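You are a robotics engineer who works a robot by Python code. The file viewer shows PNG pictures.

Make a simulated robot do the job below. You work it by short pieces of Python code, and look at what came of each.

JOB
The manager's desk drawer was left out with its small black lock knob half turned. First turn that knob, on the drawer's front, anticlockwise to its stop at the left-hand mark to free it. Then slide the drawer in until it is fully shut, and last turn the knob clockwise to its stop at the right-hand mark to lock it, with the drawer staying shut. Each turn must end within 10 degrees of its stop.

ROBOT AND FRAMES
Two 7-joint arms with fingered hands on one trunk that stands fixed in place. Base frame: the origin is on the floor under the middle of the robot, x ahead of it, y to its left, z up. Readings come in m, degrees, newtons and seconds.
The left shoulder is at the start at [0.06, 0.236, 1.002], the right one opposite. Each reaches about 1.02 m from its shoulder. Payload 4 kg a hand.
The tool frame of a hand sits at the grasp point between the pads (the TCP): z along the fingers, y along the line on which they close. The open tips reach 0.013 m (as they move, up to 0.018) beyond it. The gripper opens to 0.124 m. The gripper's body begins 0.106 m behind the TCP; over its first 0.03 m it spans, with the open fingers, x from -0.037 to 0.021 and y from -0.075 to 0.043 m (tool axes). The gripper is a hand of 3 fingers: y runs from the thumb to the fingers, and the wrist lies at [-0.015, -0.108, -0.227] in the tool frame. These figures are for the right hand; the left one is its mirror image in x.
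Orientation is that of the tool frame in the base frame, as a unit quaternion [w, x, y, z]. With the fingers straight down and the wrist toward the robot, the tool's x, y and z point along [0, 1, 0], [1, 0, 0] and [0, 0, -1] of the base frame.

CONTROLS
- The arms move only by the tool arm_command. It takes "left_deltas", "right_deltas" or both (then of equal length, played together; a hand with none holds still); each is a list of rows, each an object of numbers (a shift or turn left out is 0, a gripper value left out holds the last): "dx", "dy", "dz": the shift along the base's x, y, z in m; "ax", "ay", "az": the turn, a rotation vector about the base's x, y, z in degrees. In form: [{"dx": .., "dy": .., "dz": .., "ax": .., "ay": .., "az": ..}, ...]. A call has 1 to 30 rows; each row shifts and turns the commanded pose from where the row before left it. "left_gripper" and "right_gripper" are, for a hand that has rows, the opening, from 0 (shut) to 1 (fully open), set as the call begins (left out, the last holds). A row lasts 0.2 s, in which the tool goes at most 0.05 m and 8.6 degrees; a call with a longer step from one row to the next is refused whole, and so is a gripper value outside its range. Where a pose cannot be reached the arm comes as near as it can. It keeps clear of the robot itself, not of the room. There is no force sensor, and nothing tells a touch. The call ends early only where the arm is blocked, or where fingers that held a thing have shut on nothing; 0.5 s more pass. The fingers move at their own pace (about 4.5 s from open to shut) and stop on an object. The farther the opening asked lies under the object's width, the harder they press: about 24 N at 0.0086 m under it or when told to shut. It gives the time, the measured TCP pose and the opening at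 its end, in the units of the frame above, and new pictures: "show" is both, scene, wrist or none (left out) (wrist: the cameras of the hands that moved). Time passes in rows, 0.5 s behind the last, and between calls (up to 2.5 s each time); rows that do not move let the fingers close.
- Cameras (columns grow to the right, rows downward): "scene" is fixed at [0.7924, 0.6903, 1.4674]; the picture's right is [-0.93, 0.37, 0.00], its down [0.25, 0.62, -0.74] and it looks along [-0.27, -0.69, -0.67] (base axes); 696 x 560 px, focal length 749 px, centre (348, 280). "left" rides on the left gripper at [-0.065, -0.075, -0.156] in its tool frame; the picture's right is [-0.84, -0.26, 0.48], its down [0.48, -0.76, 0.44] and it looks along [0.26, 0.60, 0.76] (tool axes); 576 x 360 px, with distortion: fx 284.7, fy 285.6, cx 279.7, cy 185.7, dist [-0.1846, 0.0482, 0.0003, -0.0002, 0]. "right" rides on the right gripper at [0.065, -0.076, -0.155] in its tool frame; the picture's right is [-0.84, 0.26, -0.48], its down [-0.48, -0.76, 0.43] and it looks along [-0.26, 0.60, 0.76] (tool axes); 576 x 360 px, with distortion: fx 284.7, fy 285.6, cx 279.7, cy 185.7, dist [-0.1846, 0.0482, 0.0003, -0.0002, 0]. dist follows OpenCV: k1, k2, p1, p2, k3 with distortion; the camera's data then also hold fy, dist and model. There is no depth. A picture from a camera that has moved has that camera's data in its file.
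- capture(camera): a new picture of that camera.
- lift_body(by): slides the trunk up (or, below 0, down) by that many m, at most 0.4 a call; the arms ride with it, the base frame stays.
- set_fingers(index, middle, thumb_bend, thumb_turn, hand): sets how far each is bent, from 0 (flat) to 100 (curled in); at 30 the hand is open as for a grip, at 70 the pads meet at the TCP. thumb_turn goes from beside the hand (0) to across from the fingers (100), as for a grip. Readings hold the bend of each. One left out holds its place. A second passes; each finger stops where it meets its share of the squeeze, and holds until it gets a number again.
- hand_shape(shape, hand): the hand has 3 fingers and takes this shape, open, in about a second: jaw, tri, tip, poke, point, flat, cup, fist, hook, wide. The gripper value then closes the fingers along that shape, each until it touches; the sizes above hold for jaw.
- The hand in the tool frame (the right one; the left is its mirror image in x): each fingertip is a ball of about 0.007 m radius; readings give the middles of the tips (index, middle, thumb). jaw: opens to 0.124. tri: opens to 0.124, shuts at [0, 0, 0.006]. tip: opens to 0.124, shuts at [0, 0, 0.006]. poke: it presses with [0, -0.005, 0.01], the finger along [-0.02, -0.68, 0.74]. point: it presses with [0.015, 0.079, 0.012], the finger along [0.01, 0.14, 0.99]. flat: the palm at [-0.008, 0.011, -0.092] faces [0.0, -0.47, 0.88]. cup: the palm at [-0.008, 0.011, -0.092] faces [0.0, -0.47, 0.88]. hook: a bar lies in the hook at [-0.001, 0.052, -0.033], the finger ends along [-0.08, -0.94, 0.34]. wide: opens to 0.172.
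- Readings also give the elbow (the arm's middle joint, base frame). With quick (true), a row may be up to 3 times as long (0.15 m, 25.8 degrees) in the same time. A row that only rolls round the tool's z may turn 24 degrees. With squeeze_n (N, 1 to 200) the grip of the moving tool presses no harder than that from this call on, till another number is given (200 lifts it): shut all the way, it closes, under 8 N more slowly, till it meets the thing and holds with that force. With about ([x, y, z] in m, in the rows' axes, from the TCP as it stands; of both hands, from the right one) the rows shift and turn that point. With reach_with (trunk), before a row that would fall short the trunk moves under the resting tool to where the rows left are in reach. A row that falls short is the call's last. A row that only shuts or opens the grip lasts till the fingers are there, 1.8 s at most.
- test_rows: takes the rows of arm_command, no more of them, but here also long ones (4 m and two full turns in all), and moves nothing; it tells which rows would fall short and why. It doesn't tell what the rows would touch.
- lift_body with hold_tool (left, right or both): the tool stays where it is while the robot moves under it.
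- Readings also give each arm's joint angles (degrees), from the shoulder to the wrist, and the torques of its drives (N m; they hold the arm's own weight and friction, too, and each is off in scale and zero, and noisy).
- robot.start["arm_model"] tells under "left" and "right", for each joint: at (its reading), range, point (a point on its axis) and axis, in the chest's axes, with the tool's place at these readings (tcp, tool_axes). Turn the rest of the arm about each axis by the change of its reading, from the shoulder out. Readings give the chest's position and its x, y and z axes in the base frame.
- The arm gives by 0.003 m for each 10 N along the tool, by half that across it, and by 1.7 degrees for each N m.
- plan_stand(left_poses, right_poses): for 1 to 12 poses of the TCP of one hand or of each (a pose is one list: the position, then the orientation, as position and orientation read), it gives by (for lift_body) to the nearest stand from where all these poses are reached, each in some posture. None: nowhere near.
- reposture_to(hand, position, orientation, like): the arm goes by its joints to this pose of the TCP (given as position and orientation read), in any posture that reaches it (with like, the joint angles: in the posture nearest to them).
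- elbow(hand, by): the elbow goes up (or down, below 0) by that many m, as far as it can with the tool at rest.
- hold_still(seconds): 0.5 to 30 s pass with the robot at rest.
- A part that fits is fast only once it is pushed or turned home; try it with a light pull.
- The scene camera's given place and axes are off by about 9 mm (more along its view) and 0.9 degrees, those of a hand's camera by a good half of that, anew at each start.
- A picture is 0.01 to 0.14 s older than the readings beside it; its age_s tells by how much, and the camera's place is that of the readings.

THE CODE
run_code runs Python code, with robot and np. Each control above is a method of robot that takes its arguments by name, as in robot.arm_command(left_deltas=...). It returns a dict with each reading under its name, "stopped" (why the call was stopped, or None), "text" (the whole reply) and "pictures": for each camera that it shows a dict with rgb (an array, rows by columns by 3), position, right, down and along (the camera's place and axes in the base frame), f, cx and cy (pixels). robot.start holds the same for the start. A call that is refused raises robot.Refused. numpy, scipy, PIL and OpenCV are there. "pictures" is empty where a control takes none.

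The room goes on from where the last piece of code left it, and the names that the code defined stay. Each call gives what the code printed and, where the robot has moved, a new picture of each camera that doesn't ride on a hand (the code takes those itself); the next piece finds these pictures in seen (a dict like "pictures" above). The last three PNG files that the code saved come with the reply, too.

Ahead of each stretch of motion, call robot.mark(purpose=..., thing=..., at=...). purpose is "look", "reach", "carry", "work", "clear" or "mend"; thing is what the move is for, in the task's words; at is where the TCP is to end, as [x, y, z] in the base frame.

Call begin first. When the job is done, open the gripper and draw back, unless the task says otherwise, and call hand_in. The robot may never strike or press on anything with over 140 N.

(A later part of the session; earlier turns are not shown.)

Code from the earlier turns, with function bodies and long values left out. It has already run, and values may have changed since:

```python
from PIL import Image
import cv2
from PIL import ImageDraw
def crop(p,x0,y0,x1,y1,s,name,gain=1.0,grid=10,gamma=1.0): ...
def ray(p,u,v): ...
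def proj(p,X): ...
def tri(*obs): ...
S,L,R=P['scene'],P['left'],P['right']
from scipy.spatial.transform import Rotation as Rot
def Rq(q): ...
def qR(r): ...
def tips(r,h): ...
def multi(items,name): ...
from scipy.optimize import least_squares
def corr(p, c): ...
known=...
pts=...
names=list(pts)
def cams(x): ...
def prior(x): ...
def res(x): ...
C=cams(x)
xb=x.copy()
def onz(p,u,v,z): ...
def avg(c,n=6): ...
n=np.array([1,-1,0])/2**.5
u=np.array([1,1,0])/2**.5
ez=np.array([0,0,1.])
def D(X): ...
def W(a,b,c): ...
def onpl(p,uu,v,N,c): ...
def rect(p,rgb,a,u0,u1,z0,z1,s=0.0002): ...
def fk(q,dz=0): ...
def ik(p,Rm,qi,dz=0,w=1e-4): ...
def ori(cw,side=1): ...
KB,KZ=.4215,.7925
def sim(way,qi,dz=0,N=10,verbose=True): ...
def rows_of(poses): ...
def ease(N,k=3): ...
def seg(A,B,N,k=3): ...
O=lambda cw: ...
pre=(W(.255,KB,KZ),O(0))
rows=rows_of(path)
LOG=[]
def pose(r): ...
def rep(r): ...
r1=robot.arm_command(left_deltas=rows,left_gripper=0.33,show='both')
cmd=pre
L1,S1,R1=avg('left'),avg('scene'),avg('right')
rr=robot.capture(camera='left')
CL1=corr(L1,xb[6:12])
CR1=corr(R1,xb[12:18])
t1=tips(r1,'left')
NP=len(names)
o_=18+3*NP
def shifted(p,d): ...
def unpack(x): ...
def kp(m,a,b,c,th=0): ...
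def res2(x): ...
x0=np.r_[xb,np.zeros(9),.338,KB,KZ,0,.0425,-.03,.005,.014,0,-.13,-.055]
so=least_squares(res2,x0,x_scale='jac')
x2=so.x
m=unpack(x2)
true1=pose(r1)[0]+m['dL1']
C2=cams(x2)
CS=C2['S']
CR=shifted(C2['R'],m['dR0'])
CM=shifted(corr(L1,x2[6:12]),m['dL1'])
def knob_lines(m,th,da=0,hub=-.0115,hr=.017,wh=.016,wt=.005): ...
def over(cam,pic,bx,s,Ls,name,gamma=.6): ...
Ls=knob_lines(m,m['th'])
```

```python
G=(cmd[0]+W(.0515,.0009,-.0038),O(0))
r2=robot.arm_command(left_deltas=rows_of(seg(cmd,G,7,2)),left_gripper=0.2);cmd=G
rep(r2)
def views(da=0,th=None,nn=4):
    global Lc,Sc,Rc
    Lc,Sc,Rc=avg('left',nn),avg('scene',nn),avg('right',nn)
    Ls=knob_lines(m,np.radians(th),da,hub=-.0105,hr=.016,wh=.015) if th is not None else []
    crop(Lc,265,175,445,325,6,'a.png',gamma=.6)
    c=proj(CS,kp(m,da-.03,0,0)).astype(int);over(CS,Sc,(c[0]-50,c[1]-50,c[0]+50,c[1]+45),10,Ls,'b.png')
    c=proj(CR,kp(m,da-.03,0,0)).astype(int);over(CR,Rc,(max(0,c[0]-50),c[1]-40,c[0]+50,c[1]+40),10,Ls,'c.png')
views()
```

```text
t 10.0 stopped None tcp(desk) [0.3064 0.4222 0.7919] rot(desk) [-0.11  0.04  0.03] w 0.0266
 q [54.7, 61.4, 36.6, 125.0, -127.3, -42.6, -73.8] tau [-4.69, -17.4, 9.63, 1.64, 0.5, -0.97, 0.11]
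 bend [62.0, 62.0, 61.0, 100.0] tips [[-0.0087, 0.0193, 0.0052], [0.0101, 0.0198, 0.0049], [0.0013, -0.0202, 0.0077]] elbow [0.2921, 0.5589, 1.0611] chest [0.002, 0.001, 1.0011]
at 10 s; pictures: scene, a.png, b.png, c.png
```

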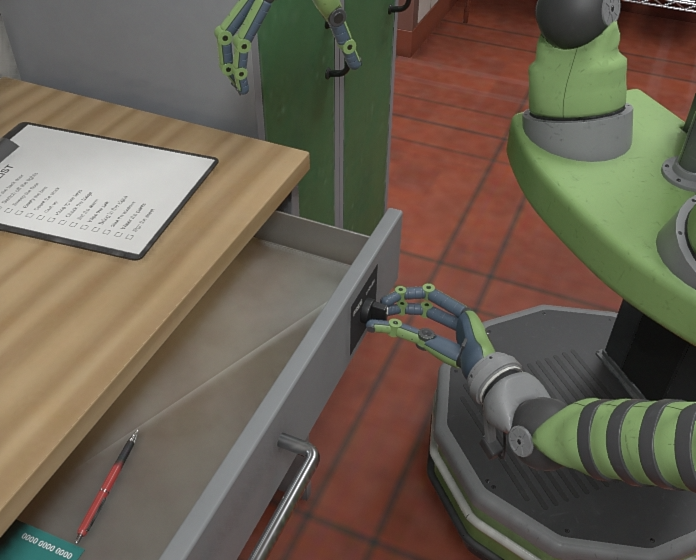

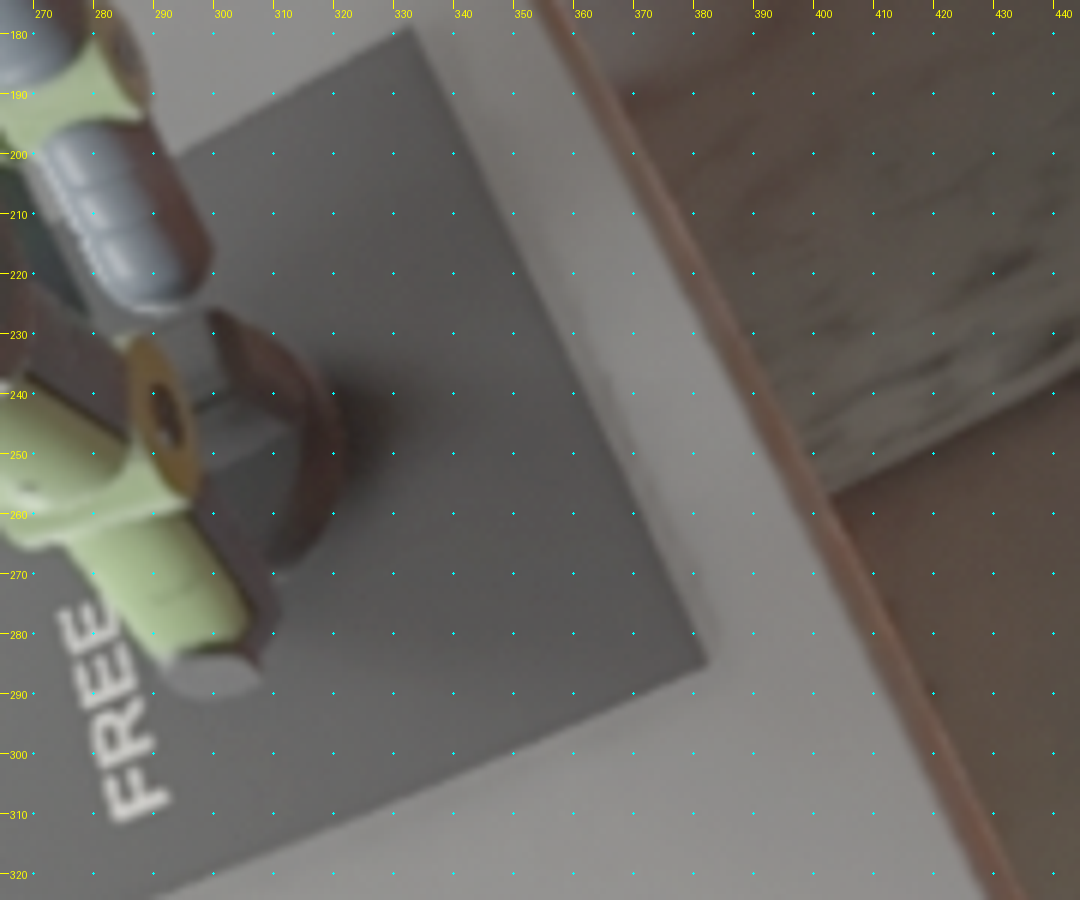

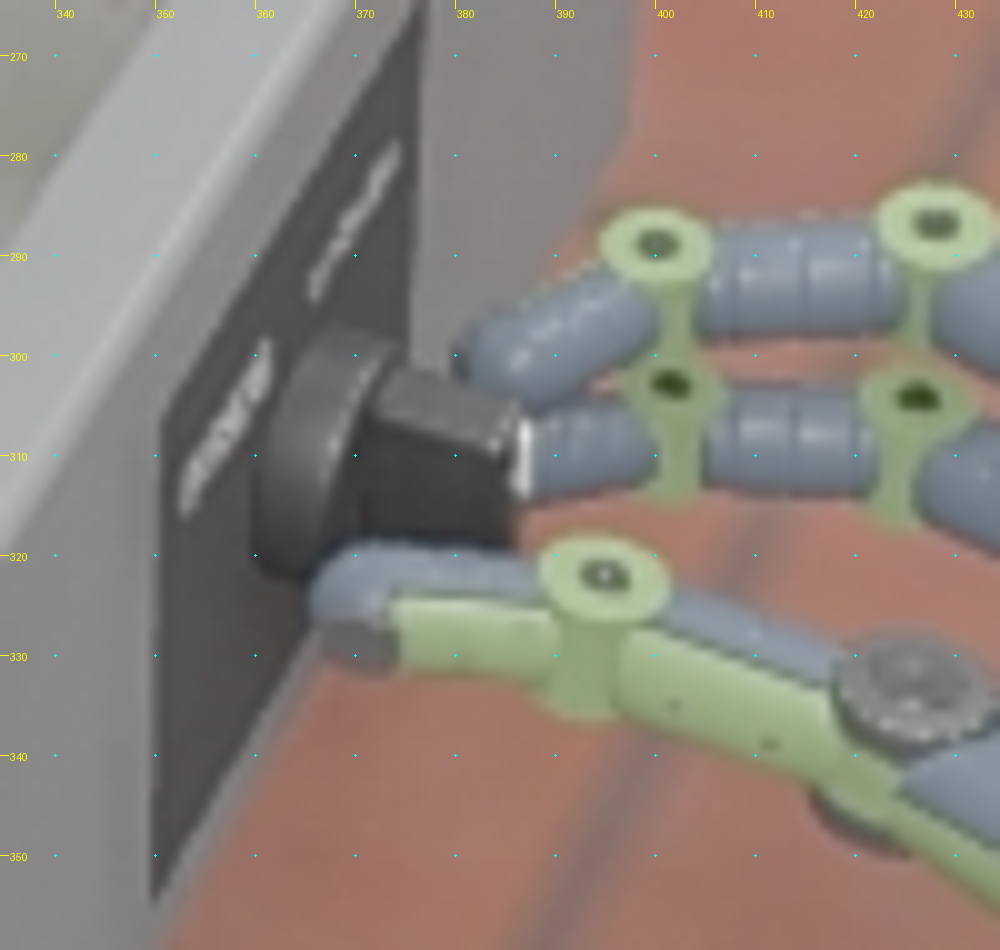

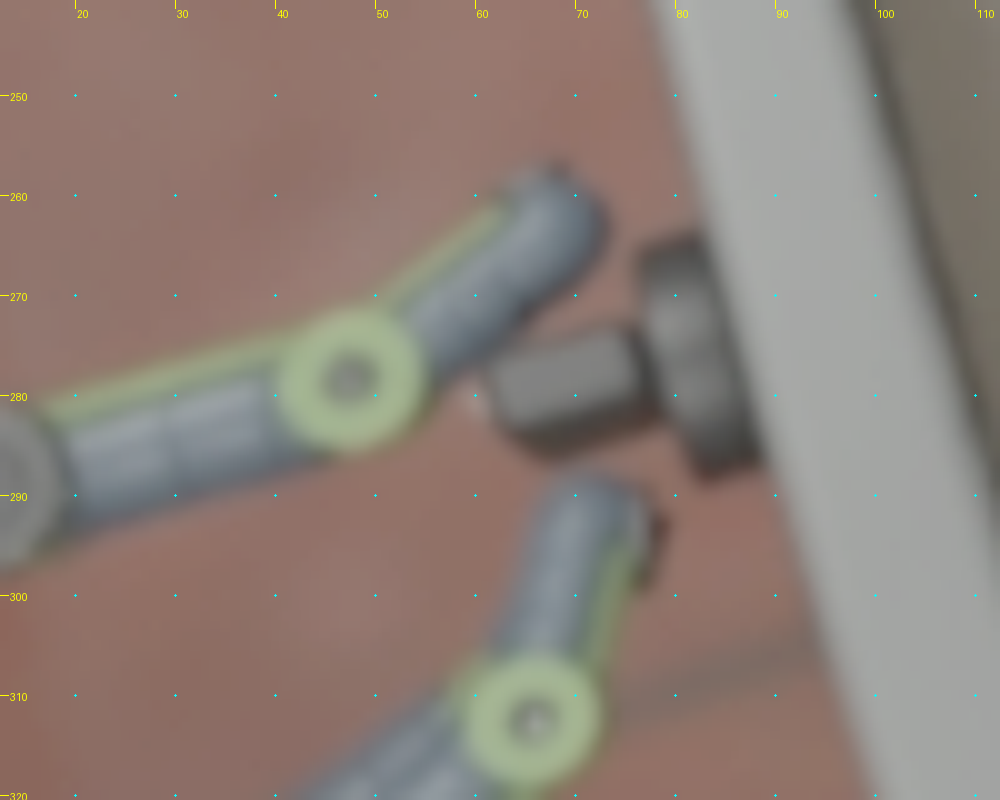

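```python
def locate(r,Lp,cor,tipobs,da=0):
    cm=corr(Lp,x2[6:12]);tt=tips(r,'left');h=m['hs']
    def f(d):
        o=[(proj(shifted(cm,d),kp(m,da,sb*h,sz*h))-uv)/.5 for (sb,sz),uv in cor]
        o+=[(proj(c,tt[i]+d)-uv)/.8 for c,i,uv in tipobs]
        return np.concatenate(o+[d/.005])
    s=least_squares(f,np.zeros(3),x_scale=.001);print(s.fun.round(1));T=pose(r)[0]+s.x
    print('offset',D(s.x),'true',D(T),'knob-tcp',D(kp(m,da,0,0)-T))
locate(r2,Lc,[((-1,-1),(333,178.7)),((1,-1),(382.7,285))],[(CR,2,(67,263)),(CR,1,(71.3,293.3)),(CS,2,(371,324)),(CS,1,(386,300.5))])
locate(r2,Lc,[((-1,-1),(333,178.7)),((1,-1),(382.7,285))],[])
print('thumb tip',D(tri((CR,67,263),(CS,371,324))[0]-m['K']),'thumb joint top',D(tri((CR,47.7,278.3),(CS,395,322))[0]-m['K']),'mid tip',D(tri((CR,71.3,293.3),(CS,386,300.5))[0]-m['K']))
```

```text
[ 0.1  0.7 -0.6 -0.7  0.   0.3  0.1 -0.7  0.9 -0.4 -0.2 -1.7 -0.1 -0.3
  0.1]
offset [ 0.0008 -0.0015  0.0005] true [0.3072 0.4207 0.7924] knob-tcp [ 0.0278 -0.0015 -0.0001]
[ 0.1  0.1 -0.1 -0.1 -0.  -0.5  0.1]
offset [ 0.0019 -0.002   0.0007] true [0.3083 0.4202 0.7926] knob-tcp [ 0.0267 -0.001  -0.0003]
thumb tip [-0.0197  0.0222  0.0011] thumb joint top [-0.0461  0.0091  0.0035] mid tip [-0.0233 -0.0185  0.0077]
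at 10 s; pictures: none, as the robot has not moved
```

```python
G2=(cmd[0]+W(.0015,0,0),O(0))
r3=robot.arm_command(left_deltas=rows_of([cmd,G2])+[{'dx':0}]*4,left_gripper=0.0);cmd=G2
rep(r3);views()
```

```text
t 11.3 stopped None tcp(desk) [0.3079 0.4233 0.7906] rot(desk) [-0.14  0.12 -0.15] w 0.0122
 q [54.3, 61.5, 36.5, 124.6, -127.5, -42.8, -73.5] tau [-5.61, -16.72, 10.35, 3.48, 0.13, -1.64, 0.11]
 bend [67.0, 66.0, 66.0, 100.0] tips [[-0.0073, 0.0116, 0.0041], [0.0088, 0.0131, 0.0053], [0.0014, -0.0121, 0.0083]] elbow [0.2916, 0.5581, 1.0557] chest [0.0022, 0.0013, 1.0011]
at 11 s; pictures: scene, a.png, b.png, c.png
```

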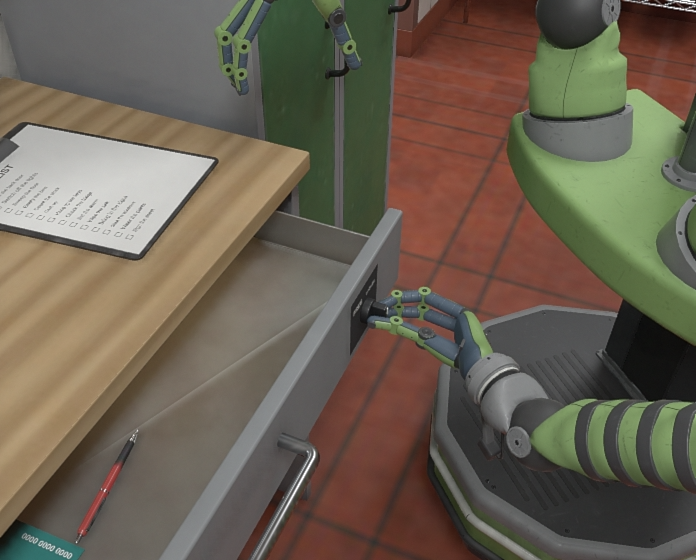

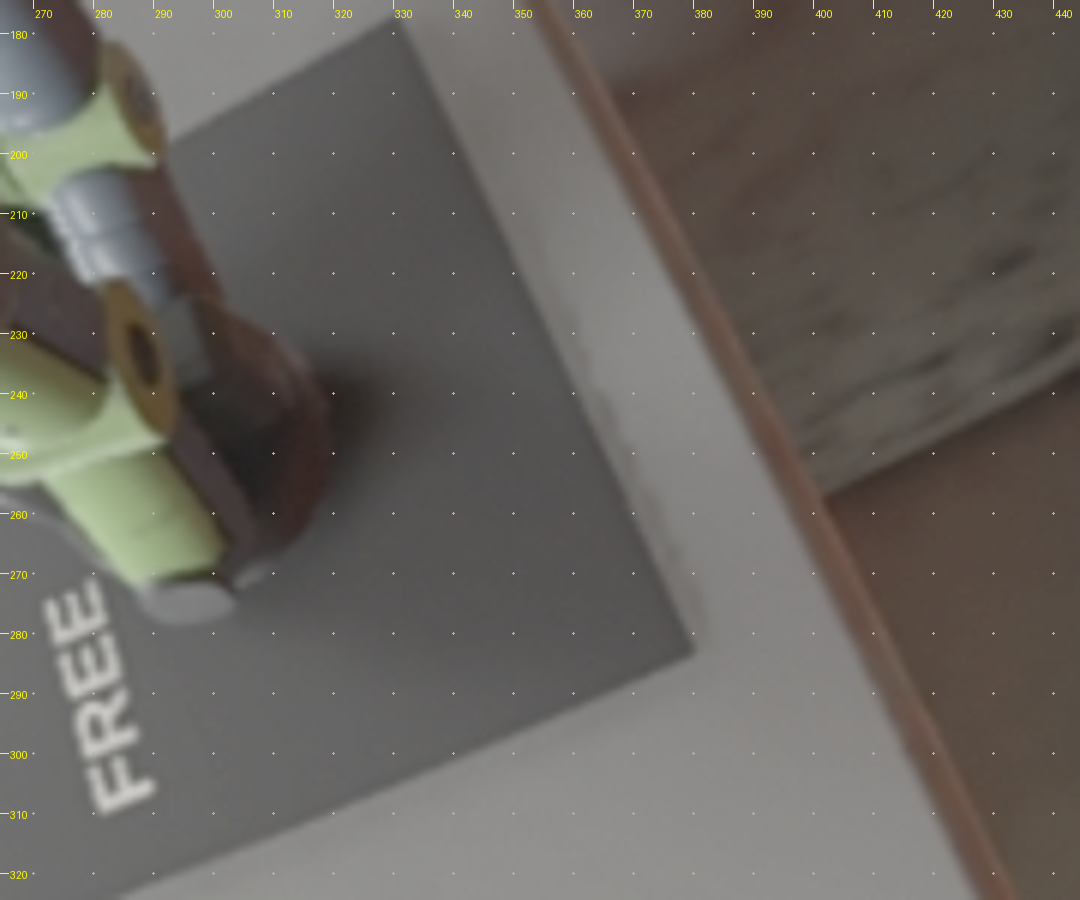

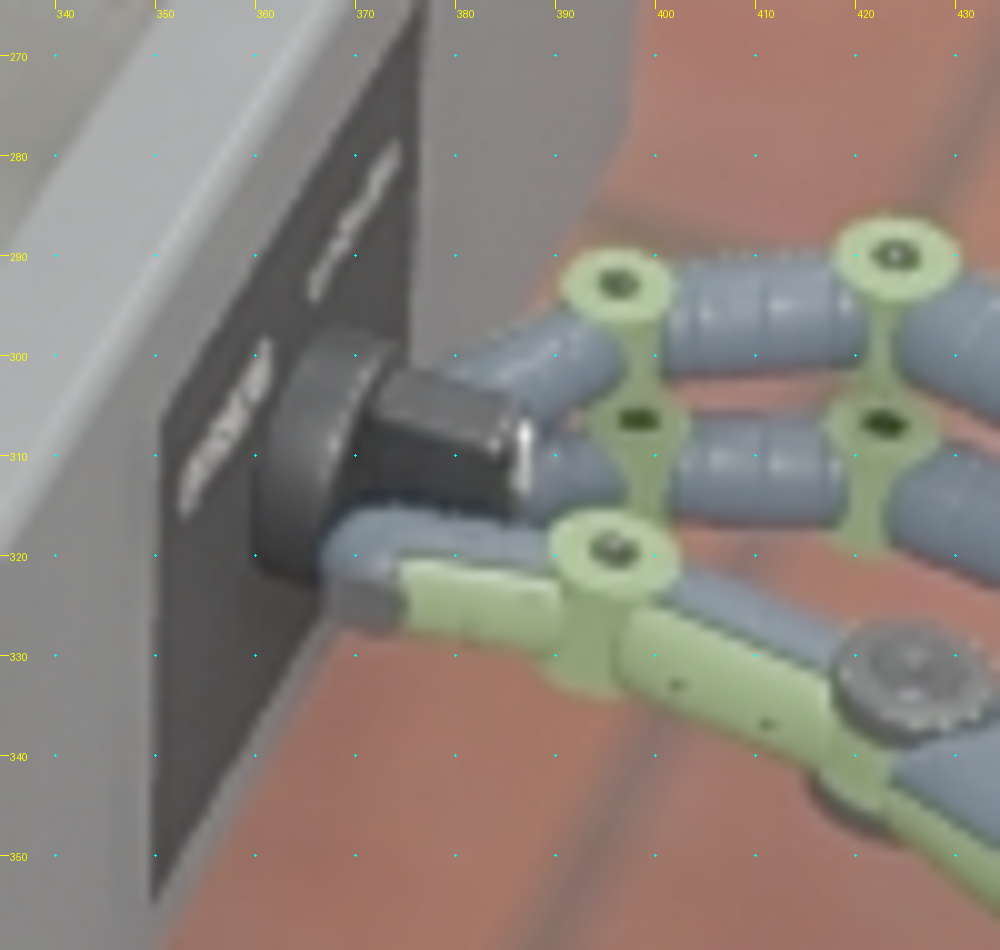

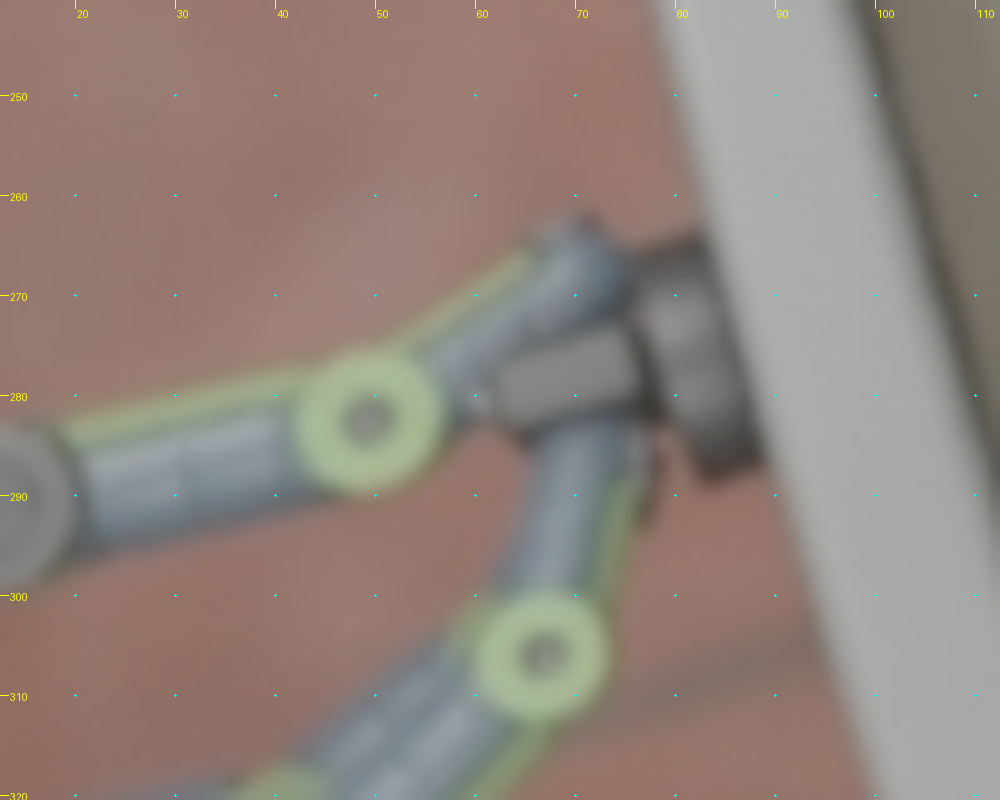

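```python
OFF=W(0,.0015,0);AX=cmd[0]-OFF
def KP(th,sh=np.zeros(3)):return (AX+sh+Rot.from_rotvec(n*np.radians(th)).apply(OFF),O(th))
robot.mark(purpose='work',thing='lock knob: turn anticlockwise to the left-hand mark',at=KP(-50)[0].tolist())
ps=[KP(-50*t) for t in ease(12,2)]
r4=robot.arm_command(left_deltas=rows_of(ps));cmd=ps[-1]
rep(r4);views(0,-45)
```

```text
t 14.1 stopped None tcp(desk) [0.3088 0.4205 0.7888] rot(desk) [-49.71   0.05  -0.35] w 0.0116
 q [57.4, 75.9, 33.8, 119.2, -118.8, -64.2, -47.3] tau [-4.26, -16.92, 11.01, 4.95, 0.64, -1.86, 0.06]
 bend [67.0, 66.0, 66.0, 100.0] tips [[-0.0074, 0.012, 0.0035], [0.0094, 0.013, 0.0051], [0.0019, -0.012, 0.0083]] elbow [0.2898, 0.5563, 0.9534] chest [0.002, 0.001, 1.0018]
at 14 s; pictures: scene, a.png, b.png, c.png
```

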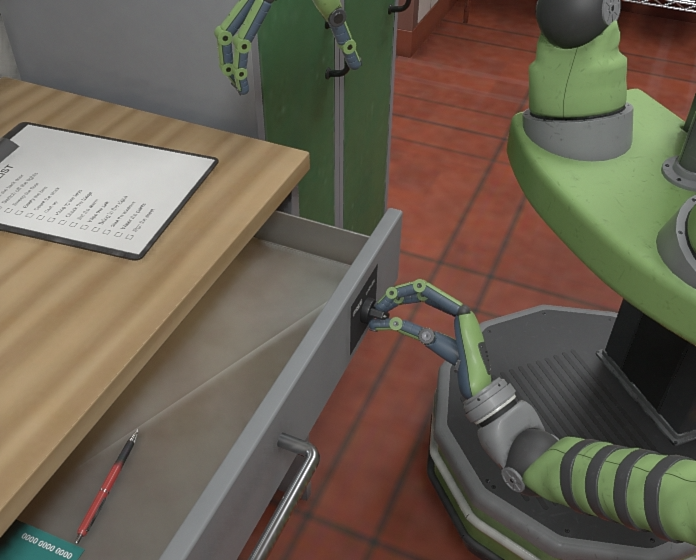

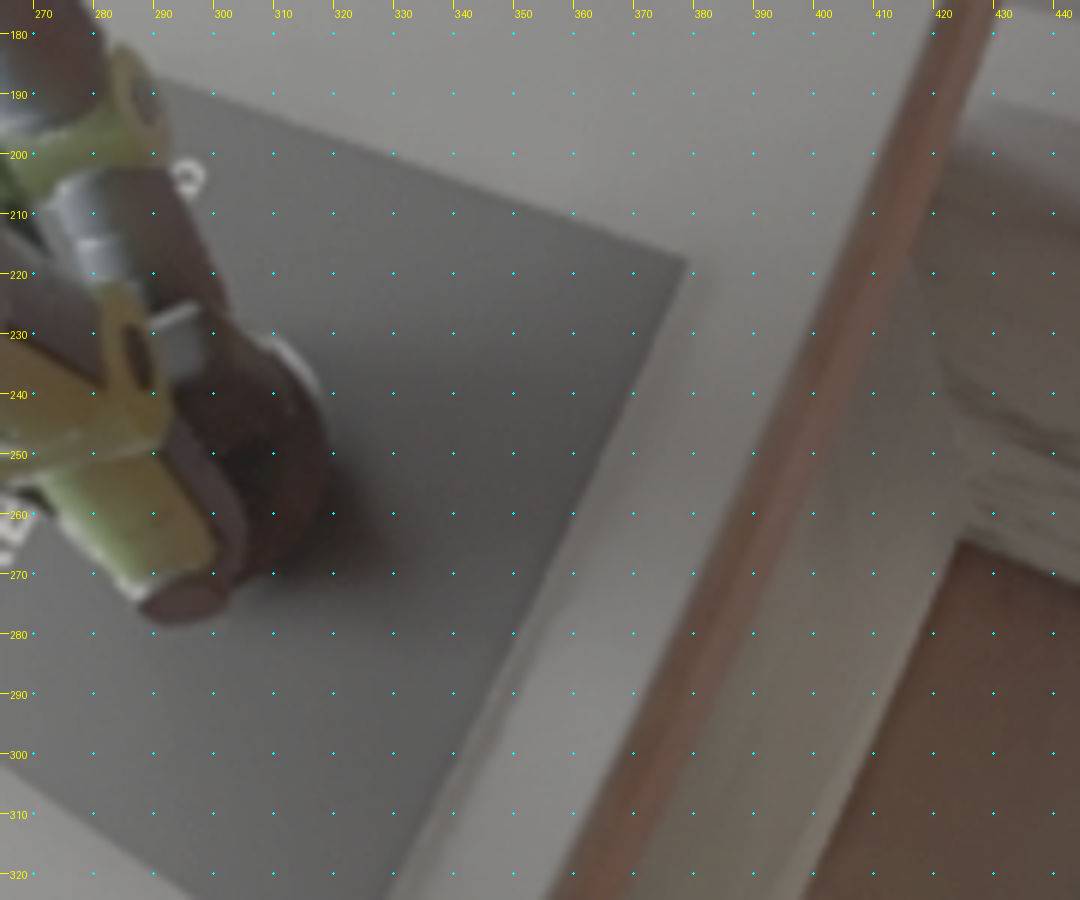

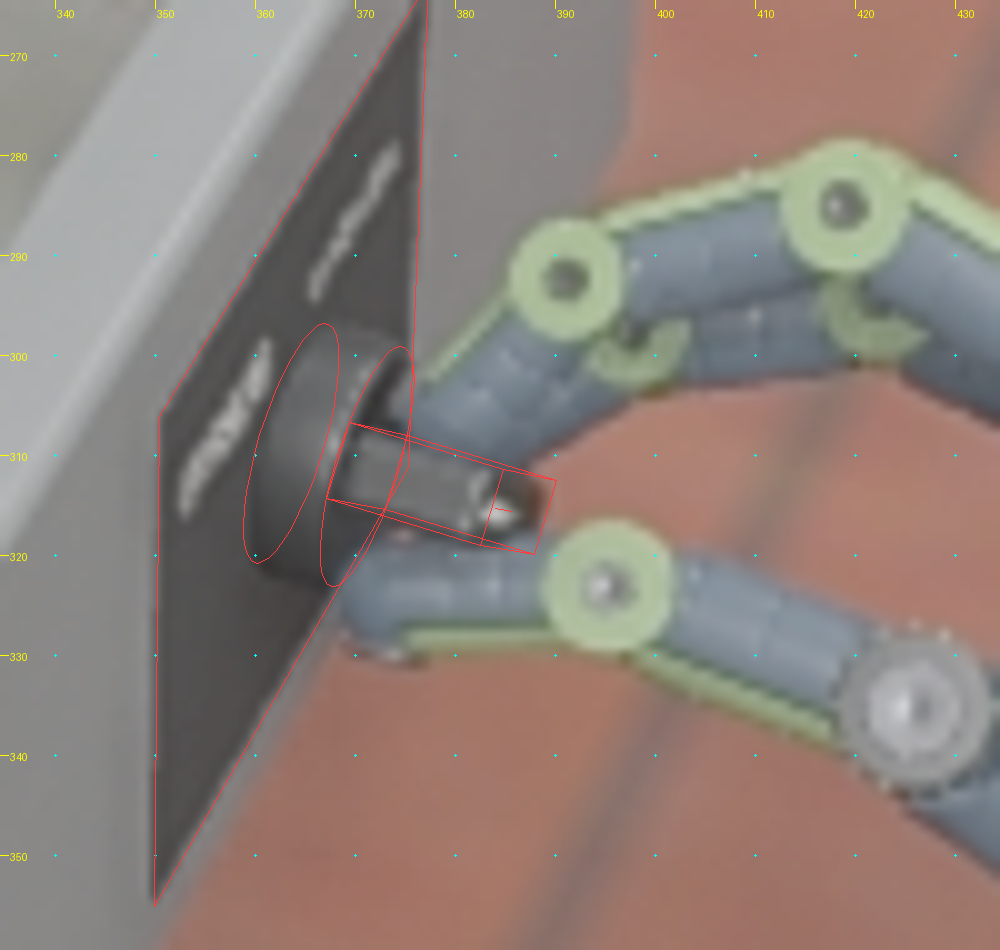

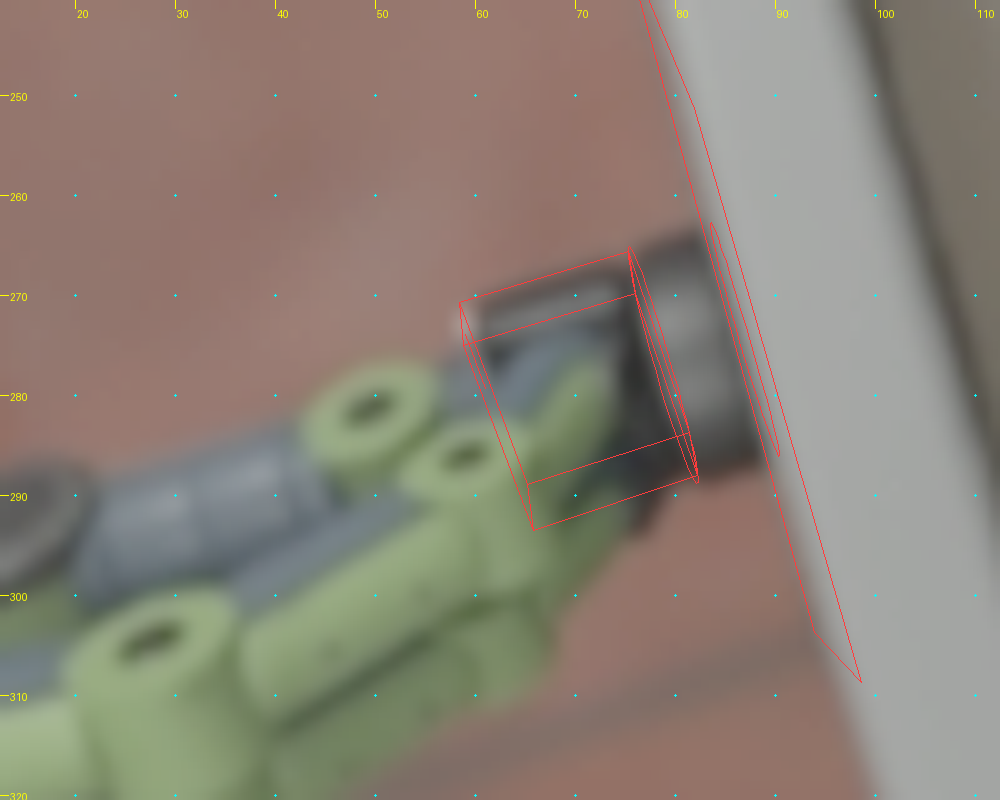

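```python
L4,S4,R4=avg('left',8),avg('scene',8),avg('right',8)
ps=[KP(t) for t in(-50,-53,-56)]
r5=robot.arm_command(left_deltas=rows_of(ps));cmd=ps[-1]
rep(r5)
L5,S5,R5=avg('left',8),avg('scene',8),avg('right',8)
g=dict(gamma=.6,grid=5)
multi([(S4,355,290,400,335,15,g),(S5,355,290,400,335,15,g)],'a.png')
multi([(L4,275,210,325,285,12,g),(L5,275,210,325,285,12,g)],'b.png')
multi([(R4,50,258,95,298,15,g),(R5,50,258,95,298,15,g)],'c.png')
for f in 'abc':Image.open(f+'.png').copy().save(f+'.png')
```

```text
t 15.0 stopped None tcp(desk) [0.3087 0.4201 0.7886] rot(desk) [-55.95   0.01  -0.45] w 0.0115
 q [58.0, 77.6, 33.6, 119.2, -117.0, -66.0, -44.5] tau [-4.04, -17.09, 13.19, 3.64, 1.21, -2.85, -0.04]
 bend [68.0, 65.0, 66.0, 100.0] tips [[-0.0077, 0.0102, 0.0041], [0.0089, 0.0142, 0.0046], [0.0031, -0.0126, 0.0083]] elbow [0.2869, 0.5565, 0.9415] chest [0.0021, 0.0008, 1.0018]
at 15 s; pictures: scene, a.png, b.png, c.png
```

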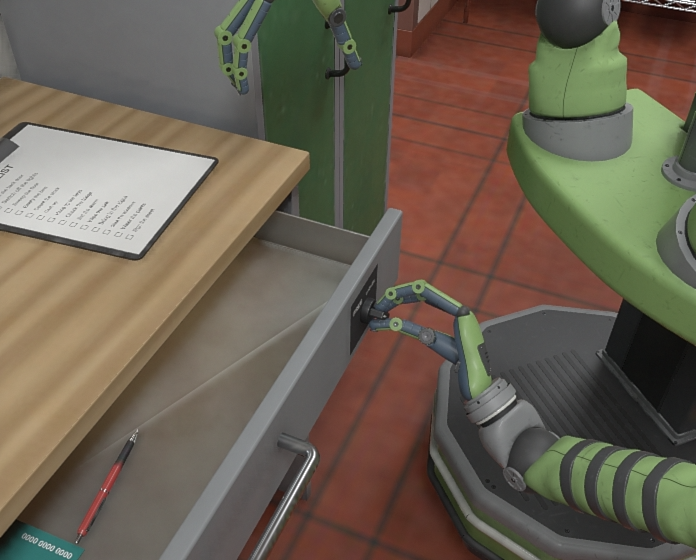

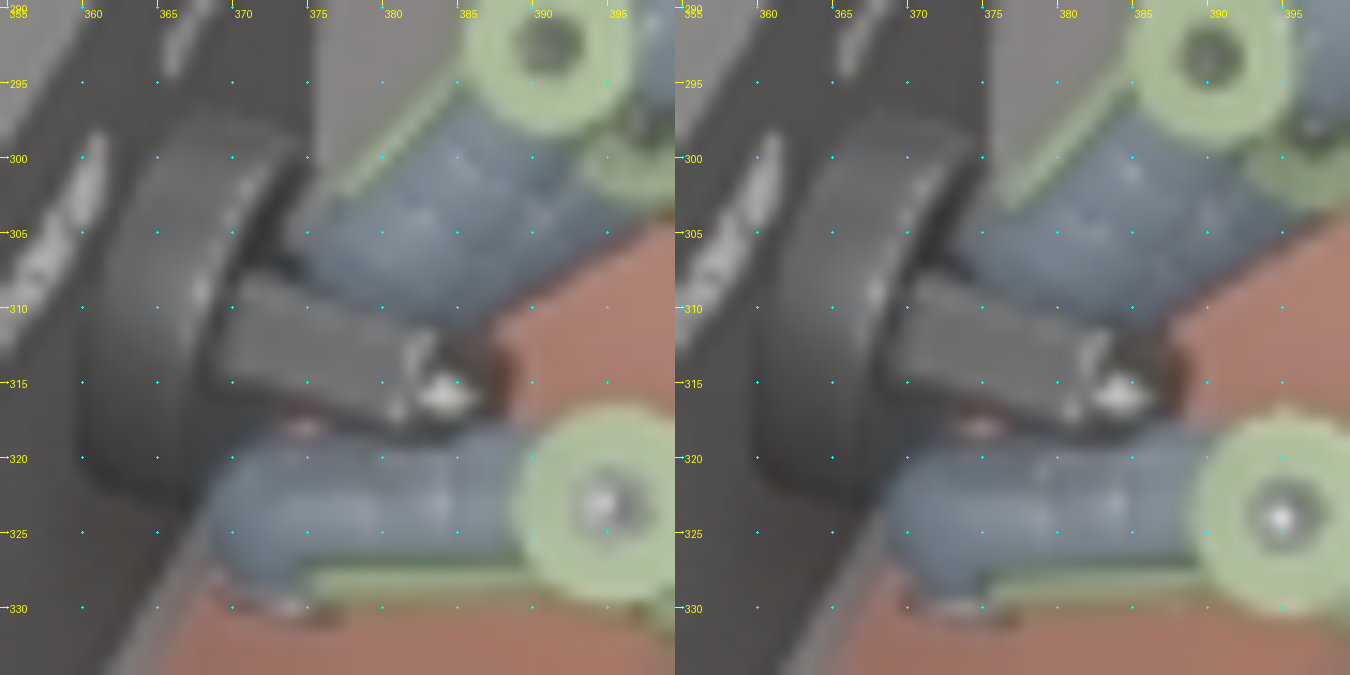

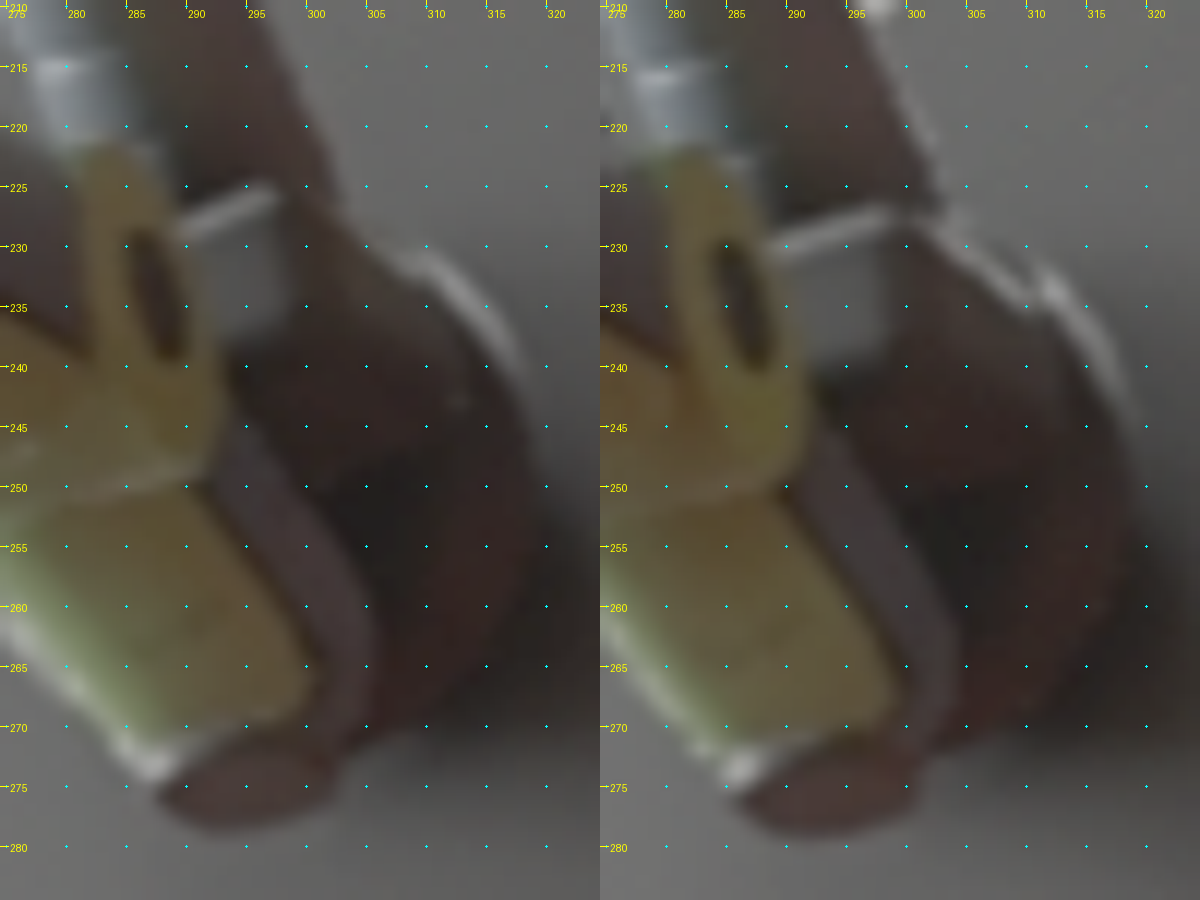

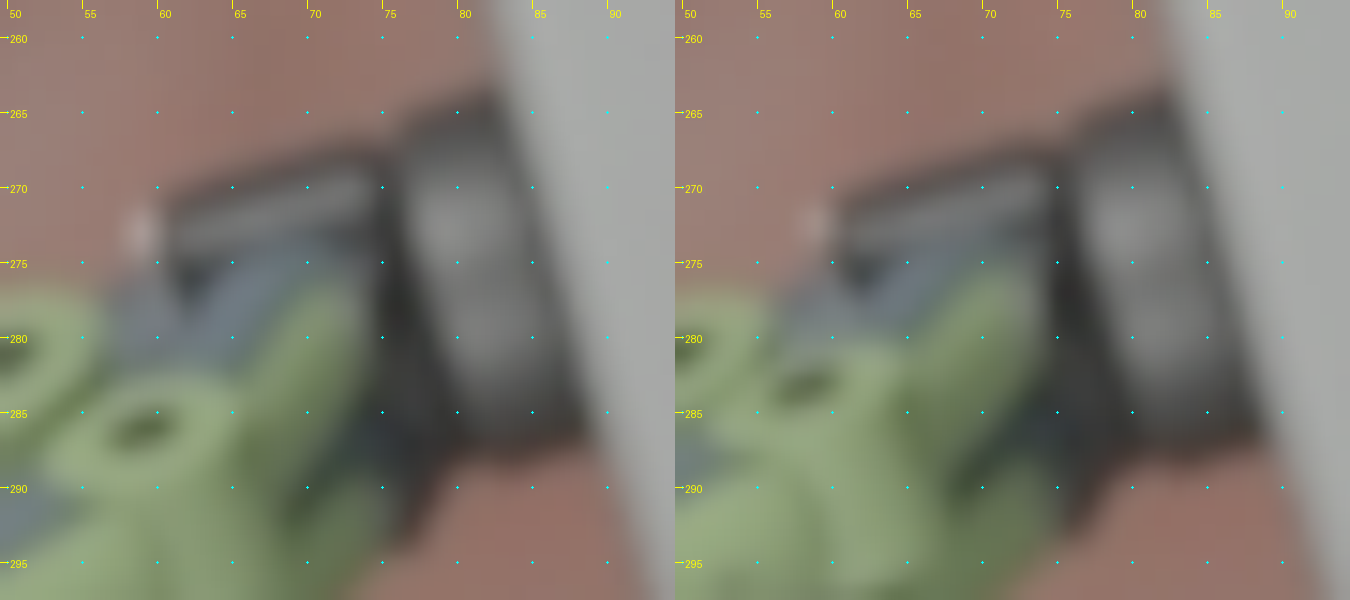

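```python
CL0=shifted(C2['L'],m['dL0'])
for i,nm in enumerate(names):
    if nm in('h1','h2','clip','card','card4'):print(nm,D(x2[18+3*i:21+3*i]))
for z in (.88,.885,.89):
    print(z,'desk edge',D(onz(CS,308.5,152,z)),D(onz(CS,20,481,z)),D(onz(CL0,196,37,z)))
z=.852
a,b=onz(CS,388,208,z),onz(CS,158,559,z);print('front back edge',D(a),D(b))
a,b=onz(CS,369,236.5,.82),onz(CS,276,210.5,.82);print('side',D(a),D(b))
a,b=onz(CR,134,342.5,.82),onz(CR,233,299,.82);print('side R',D(a),D(b))
print('desk lower edge',D(onpl(CS,309.3,168,n,.493)))
print('leg foot',D(onz(CL0,332,184.5,0)),D(onz(CR,165,332,0)))
for b in (.26,.27,.28): print('leg S',D(onpl(CS,291,200,u,b)),D(onpl(CS,298.5,200,u,b)))
crop(L5,0,0,576,360,2,'a.png',gamma=.6,grid=0)
```

```text
card [0.4686 0.8205 0.7606]
card4 [0.4679 0.9791 0.7616]
h1 [0.2958 0.6498 0.8046]
h2 [0.2943 0.8453 0.8045]
clip [0.571  0.5415 0.89  ]
0.88 desk edge [0.499  0.2389 0.88  ] [0.4967 0.8312 0.88  ] [0.4966 1.2621 0.88  ]
0.885 desk edge [0.4955 0.2459 0.885 ] [0.4932 0.8331 0.885 ] [0.4886 1.2494 0.885 ]
0.89 desk edge [0.4919 0.2529 0.89  ] [0.4896 0.835  0.89  ] [0.4806 1.2366 0.89  ]
front back edge [0.3586 0.2812 0.852 ] [0.3541 0.8325 0.852 ]
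side [0.3731 0.312  0.82  ] [0.517  0.3119 0.82  ]
side R [0.364  0.3167 0.82  ] [0.5051 0.3164 0.82  ]
desk lower edge [0.493  0.2499 0.8611]
leg foot [0.5091 1.2251 0.    ] [0.5049 0.2673 0.    ]
leg S [0.5204 0.26   0.803 ] [0.5077 0.26   0.8068]
leg S [0.5148 0.27   0.8113] [0.5023 0.27   0.815 ]
leg S [0.5093 0.28   0.8196] [0.4969 0.28   0.8233]
at 15 s; pictures: a.png
```

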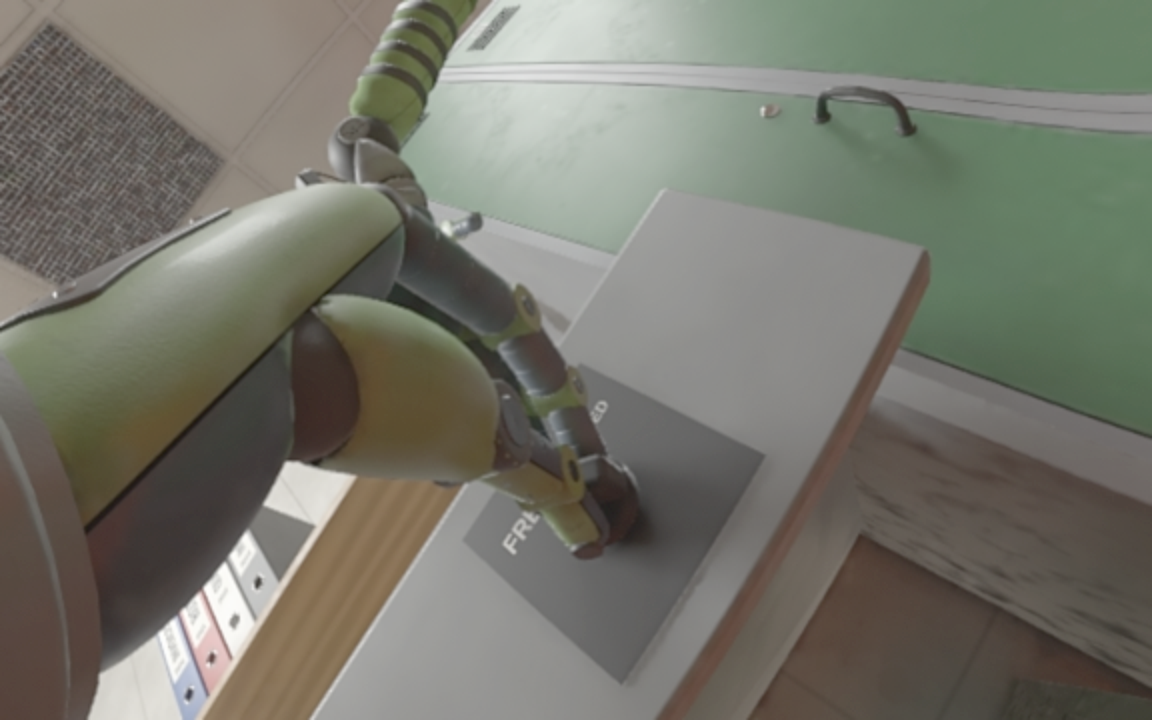

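```python
SD=Rot.from_rotvec(ez*np.radians(.15)).apply(n)
robot.mark(purpose='work',thing='desk drawer: slide it in until shut',at=KP(-50,SD*.172)[0].tolist())
ps=[KP(-56+6*min(1,t*4),SD*.15*t) for t in ease(17,3)]
r6=robot.arm_command(left_deltas=rows_of(ps));cmd=ps[-1]
rep(r6);print(D(cmd[0]));views(.15,-45)
crop(Lc,0,0,576,360,2,'c.png',gamma=.6,grid=0)
```

```text
t 19.2 stopped None tcp(desk) [0.4574 0.42   0.789 ] rot(desk) [-50.21  -0.15  -0.26] w 0.0103
 q [42.4, 85.6, 40.5, 103.0, -110.7, -58.6, -44.9] tau [-6.58, -17.61, 15.26, 4.22, 0.15, -2.25, 0.06]
 bend [67.0, 66.0, 67.0, 100.0] tips [[-0.0078, 0.0122, 0.0045], [0.0089, 0.0142, 0.0046], [0.0011, -0.0117, 0.0072]] elbow [0.3687, 0.4735, 0.9187] chest [0.0011, 0.0004, 1.0011]
[0.458  0.4223 0.7876]
at 19 s; pictures: scene, a.png, b.png, c.png
```

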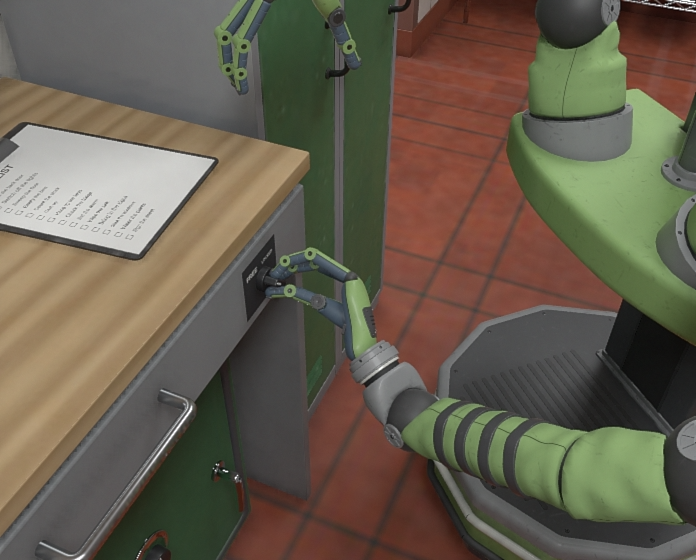

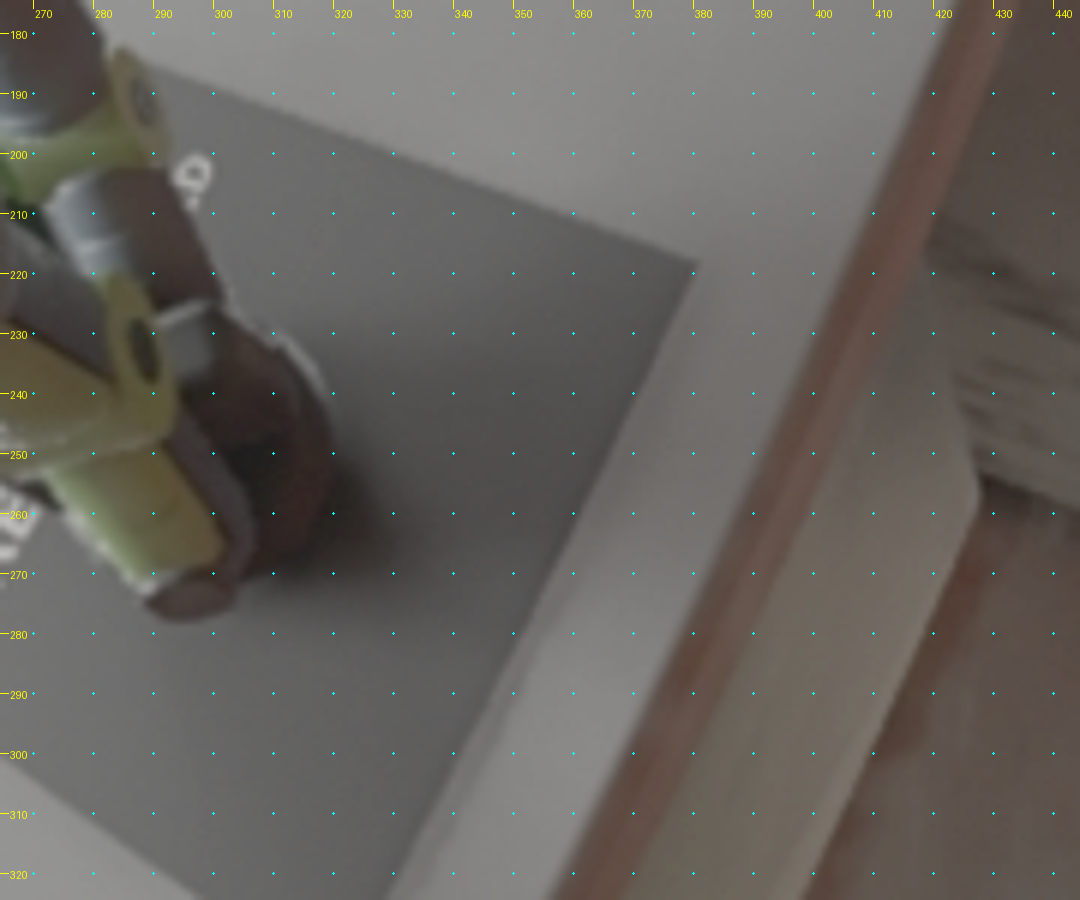

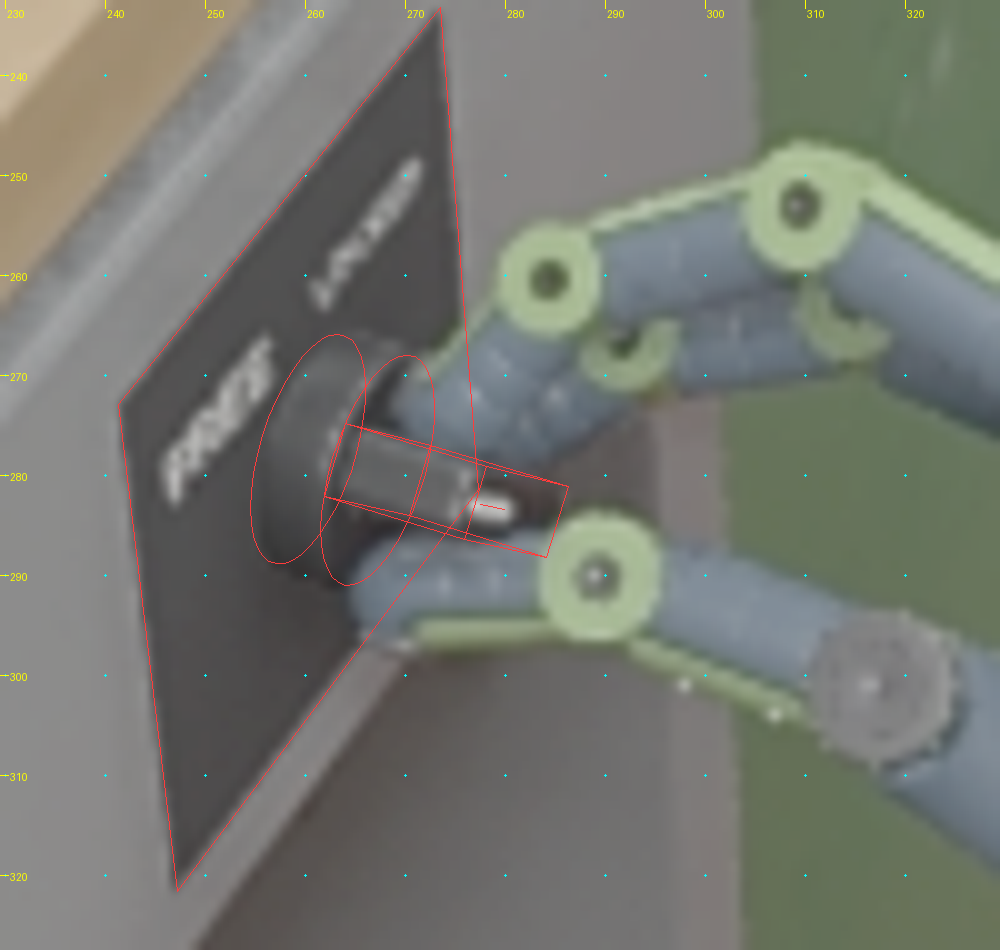

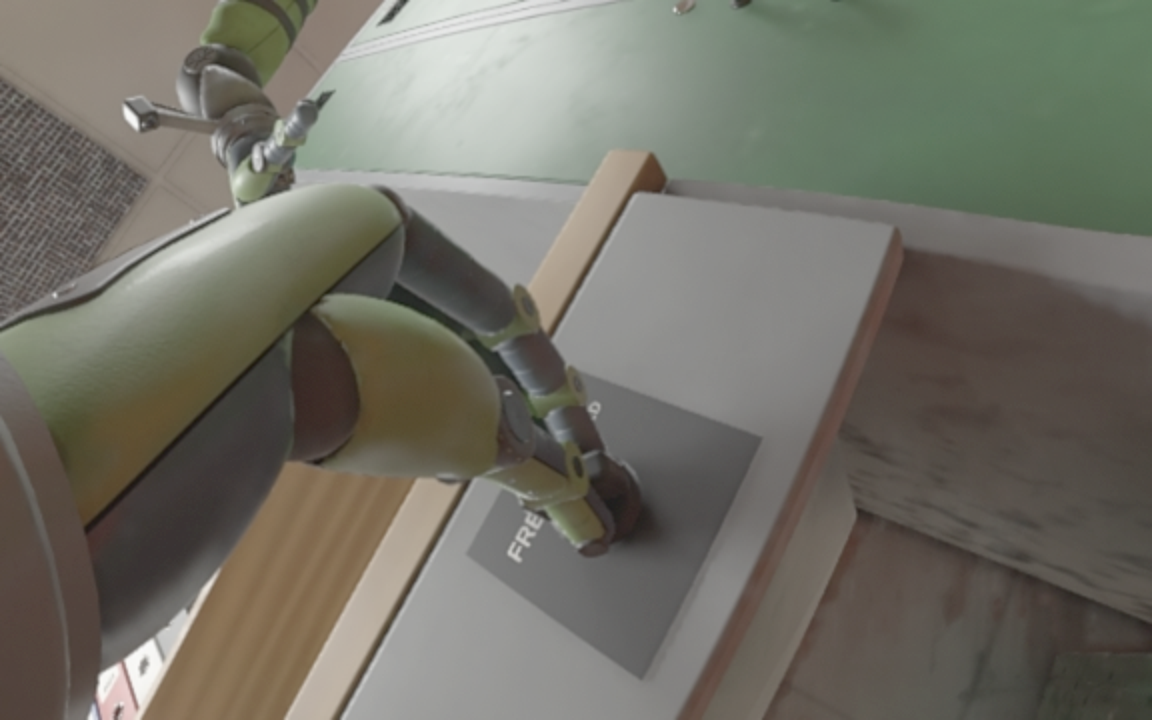

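```python
S6,L6=avg('scene',8),avg('left',8)
def plate_da(pic,guess):
    # track the plate's left and lower edges and the FREE word against the start picture
    g0=cv2.GaussianBlur(S6['rgb'].astype(np.float32).mean(2),(0,0),.8);g1=cv2.GaussianBlur(pic['rgb'].astype(np.float32).mean(2),(0,0),.8)
    bs,zs=np.meshgrid(np.arange(.02,.075,.001),np.arange(-.052,.03,.001));X=np.array([kp(m,0,b,z) for b,z in zip(bs.ravel(),zs.ravel())])
    def smp(g,da):
        uv=proj(CS,X+SD*da).astype(np.float32);v=cv2.remap(g,uv[0].reshape(bs.shape),uv[1].reshape(bs.shape),cv2.INTER_CUBIC).ravel();return (v-v.mean())/v.std()
    ref=smp(g0,.149);ds=np.arange(guess-.02,guess+.02,.0001);sc=[(smp(g1,d)*ref).mean() for d in ds];i=int(np.argmax(sc));return round(ds[i],4),round(float(sc[i]),3)
print(plate_da(S1,0),plate_da(S6,.15))
multi([(S6,275,140,325,320,6),(S6,270,440,330,520,8)],'a.png')
crop(L6,290,60,480,280,5,'b.png',gamma=.6)
print(D(onz(CS,309,498,0)))
```

```text
(np.float64(-0.0007), 0.994) (np.float64(0.149), 1.0)
[0.5147 0.2655 0.    ]
at 19 s; pictures: t.png, a.png, b.png
```

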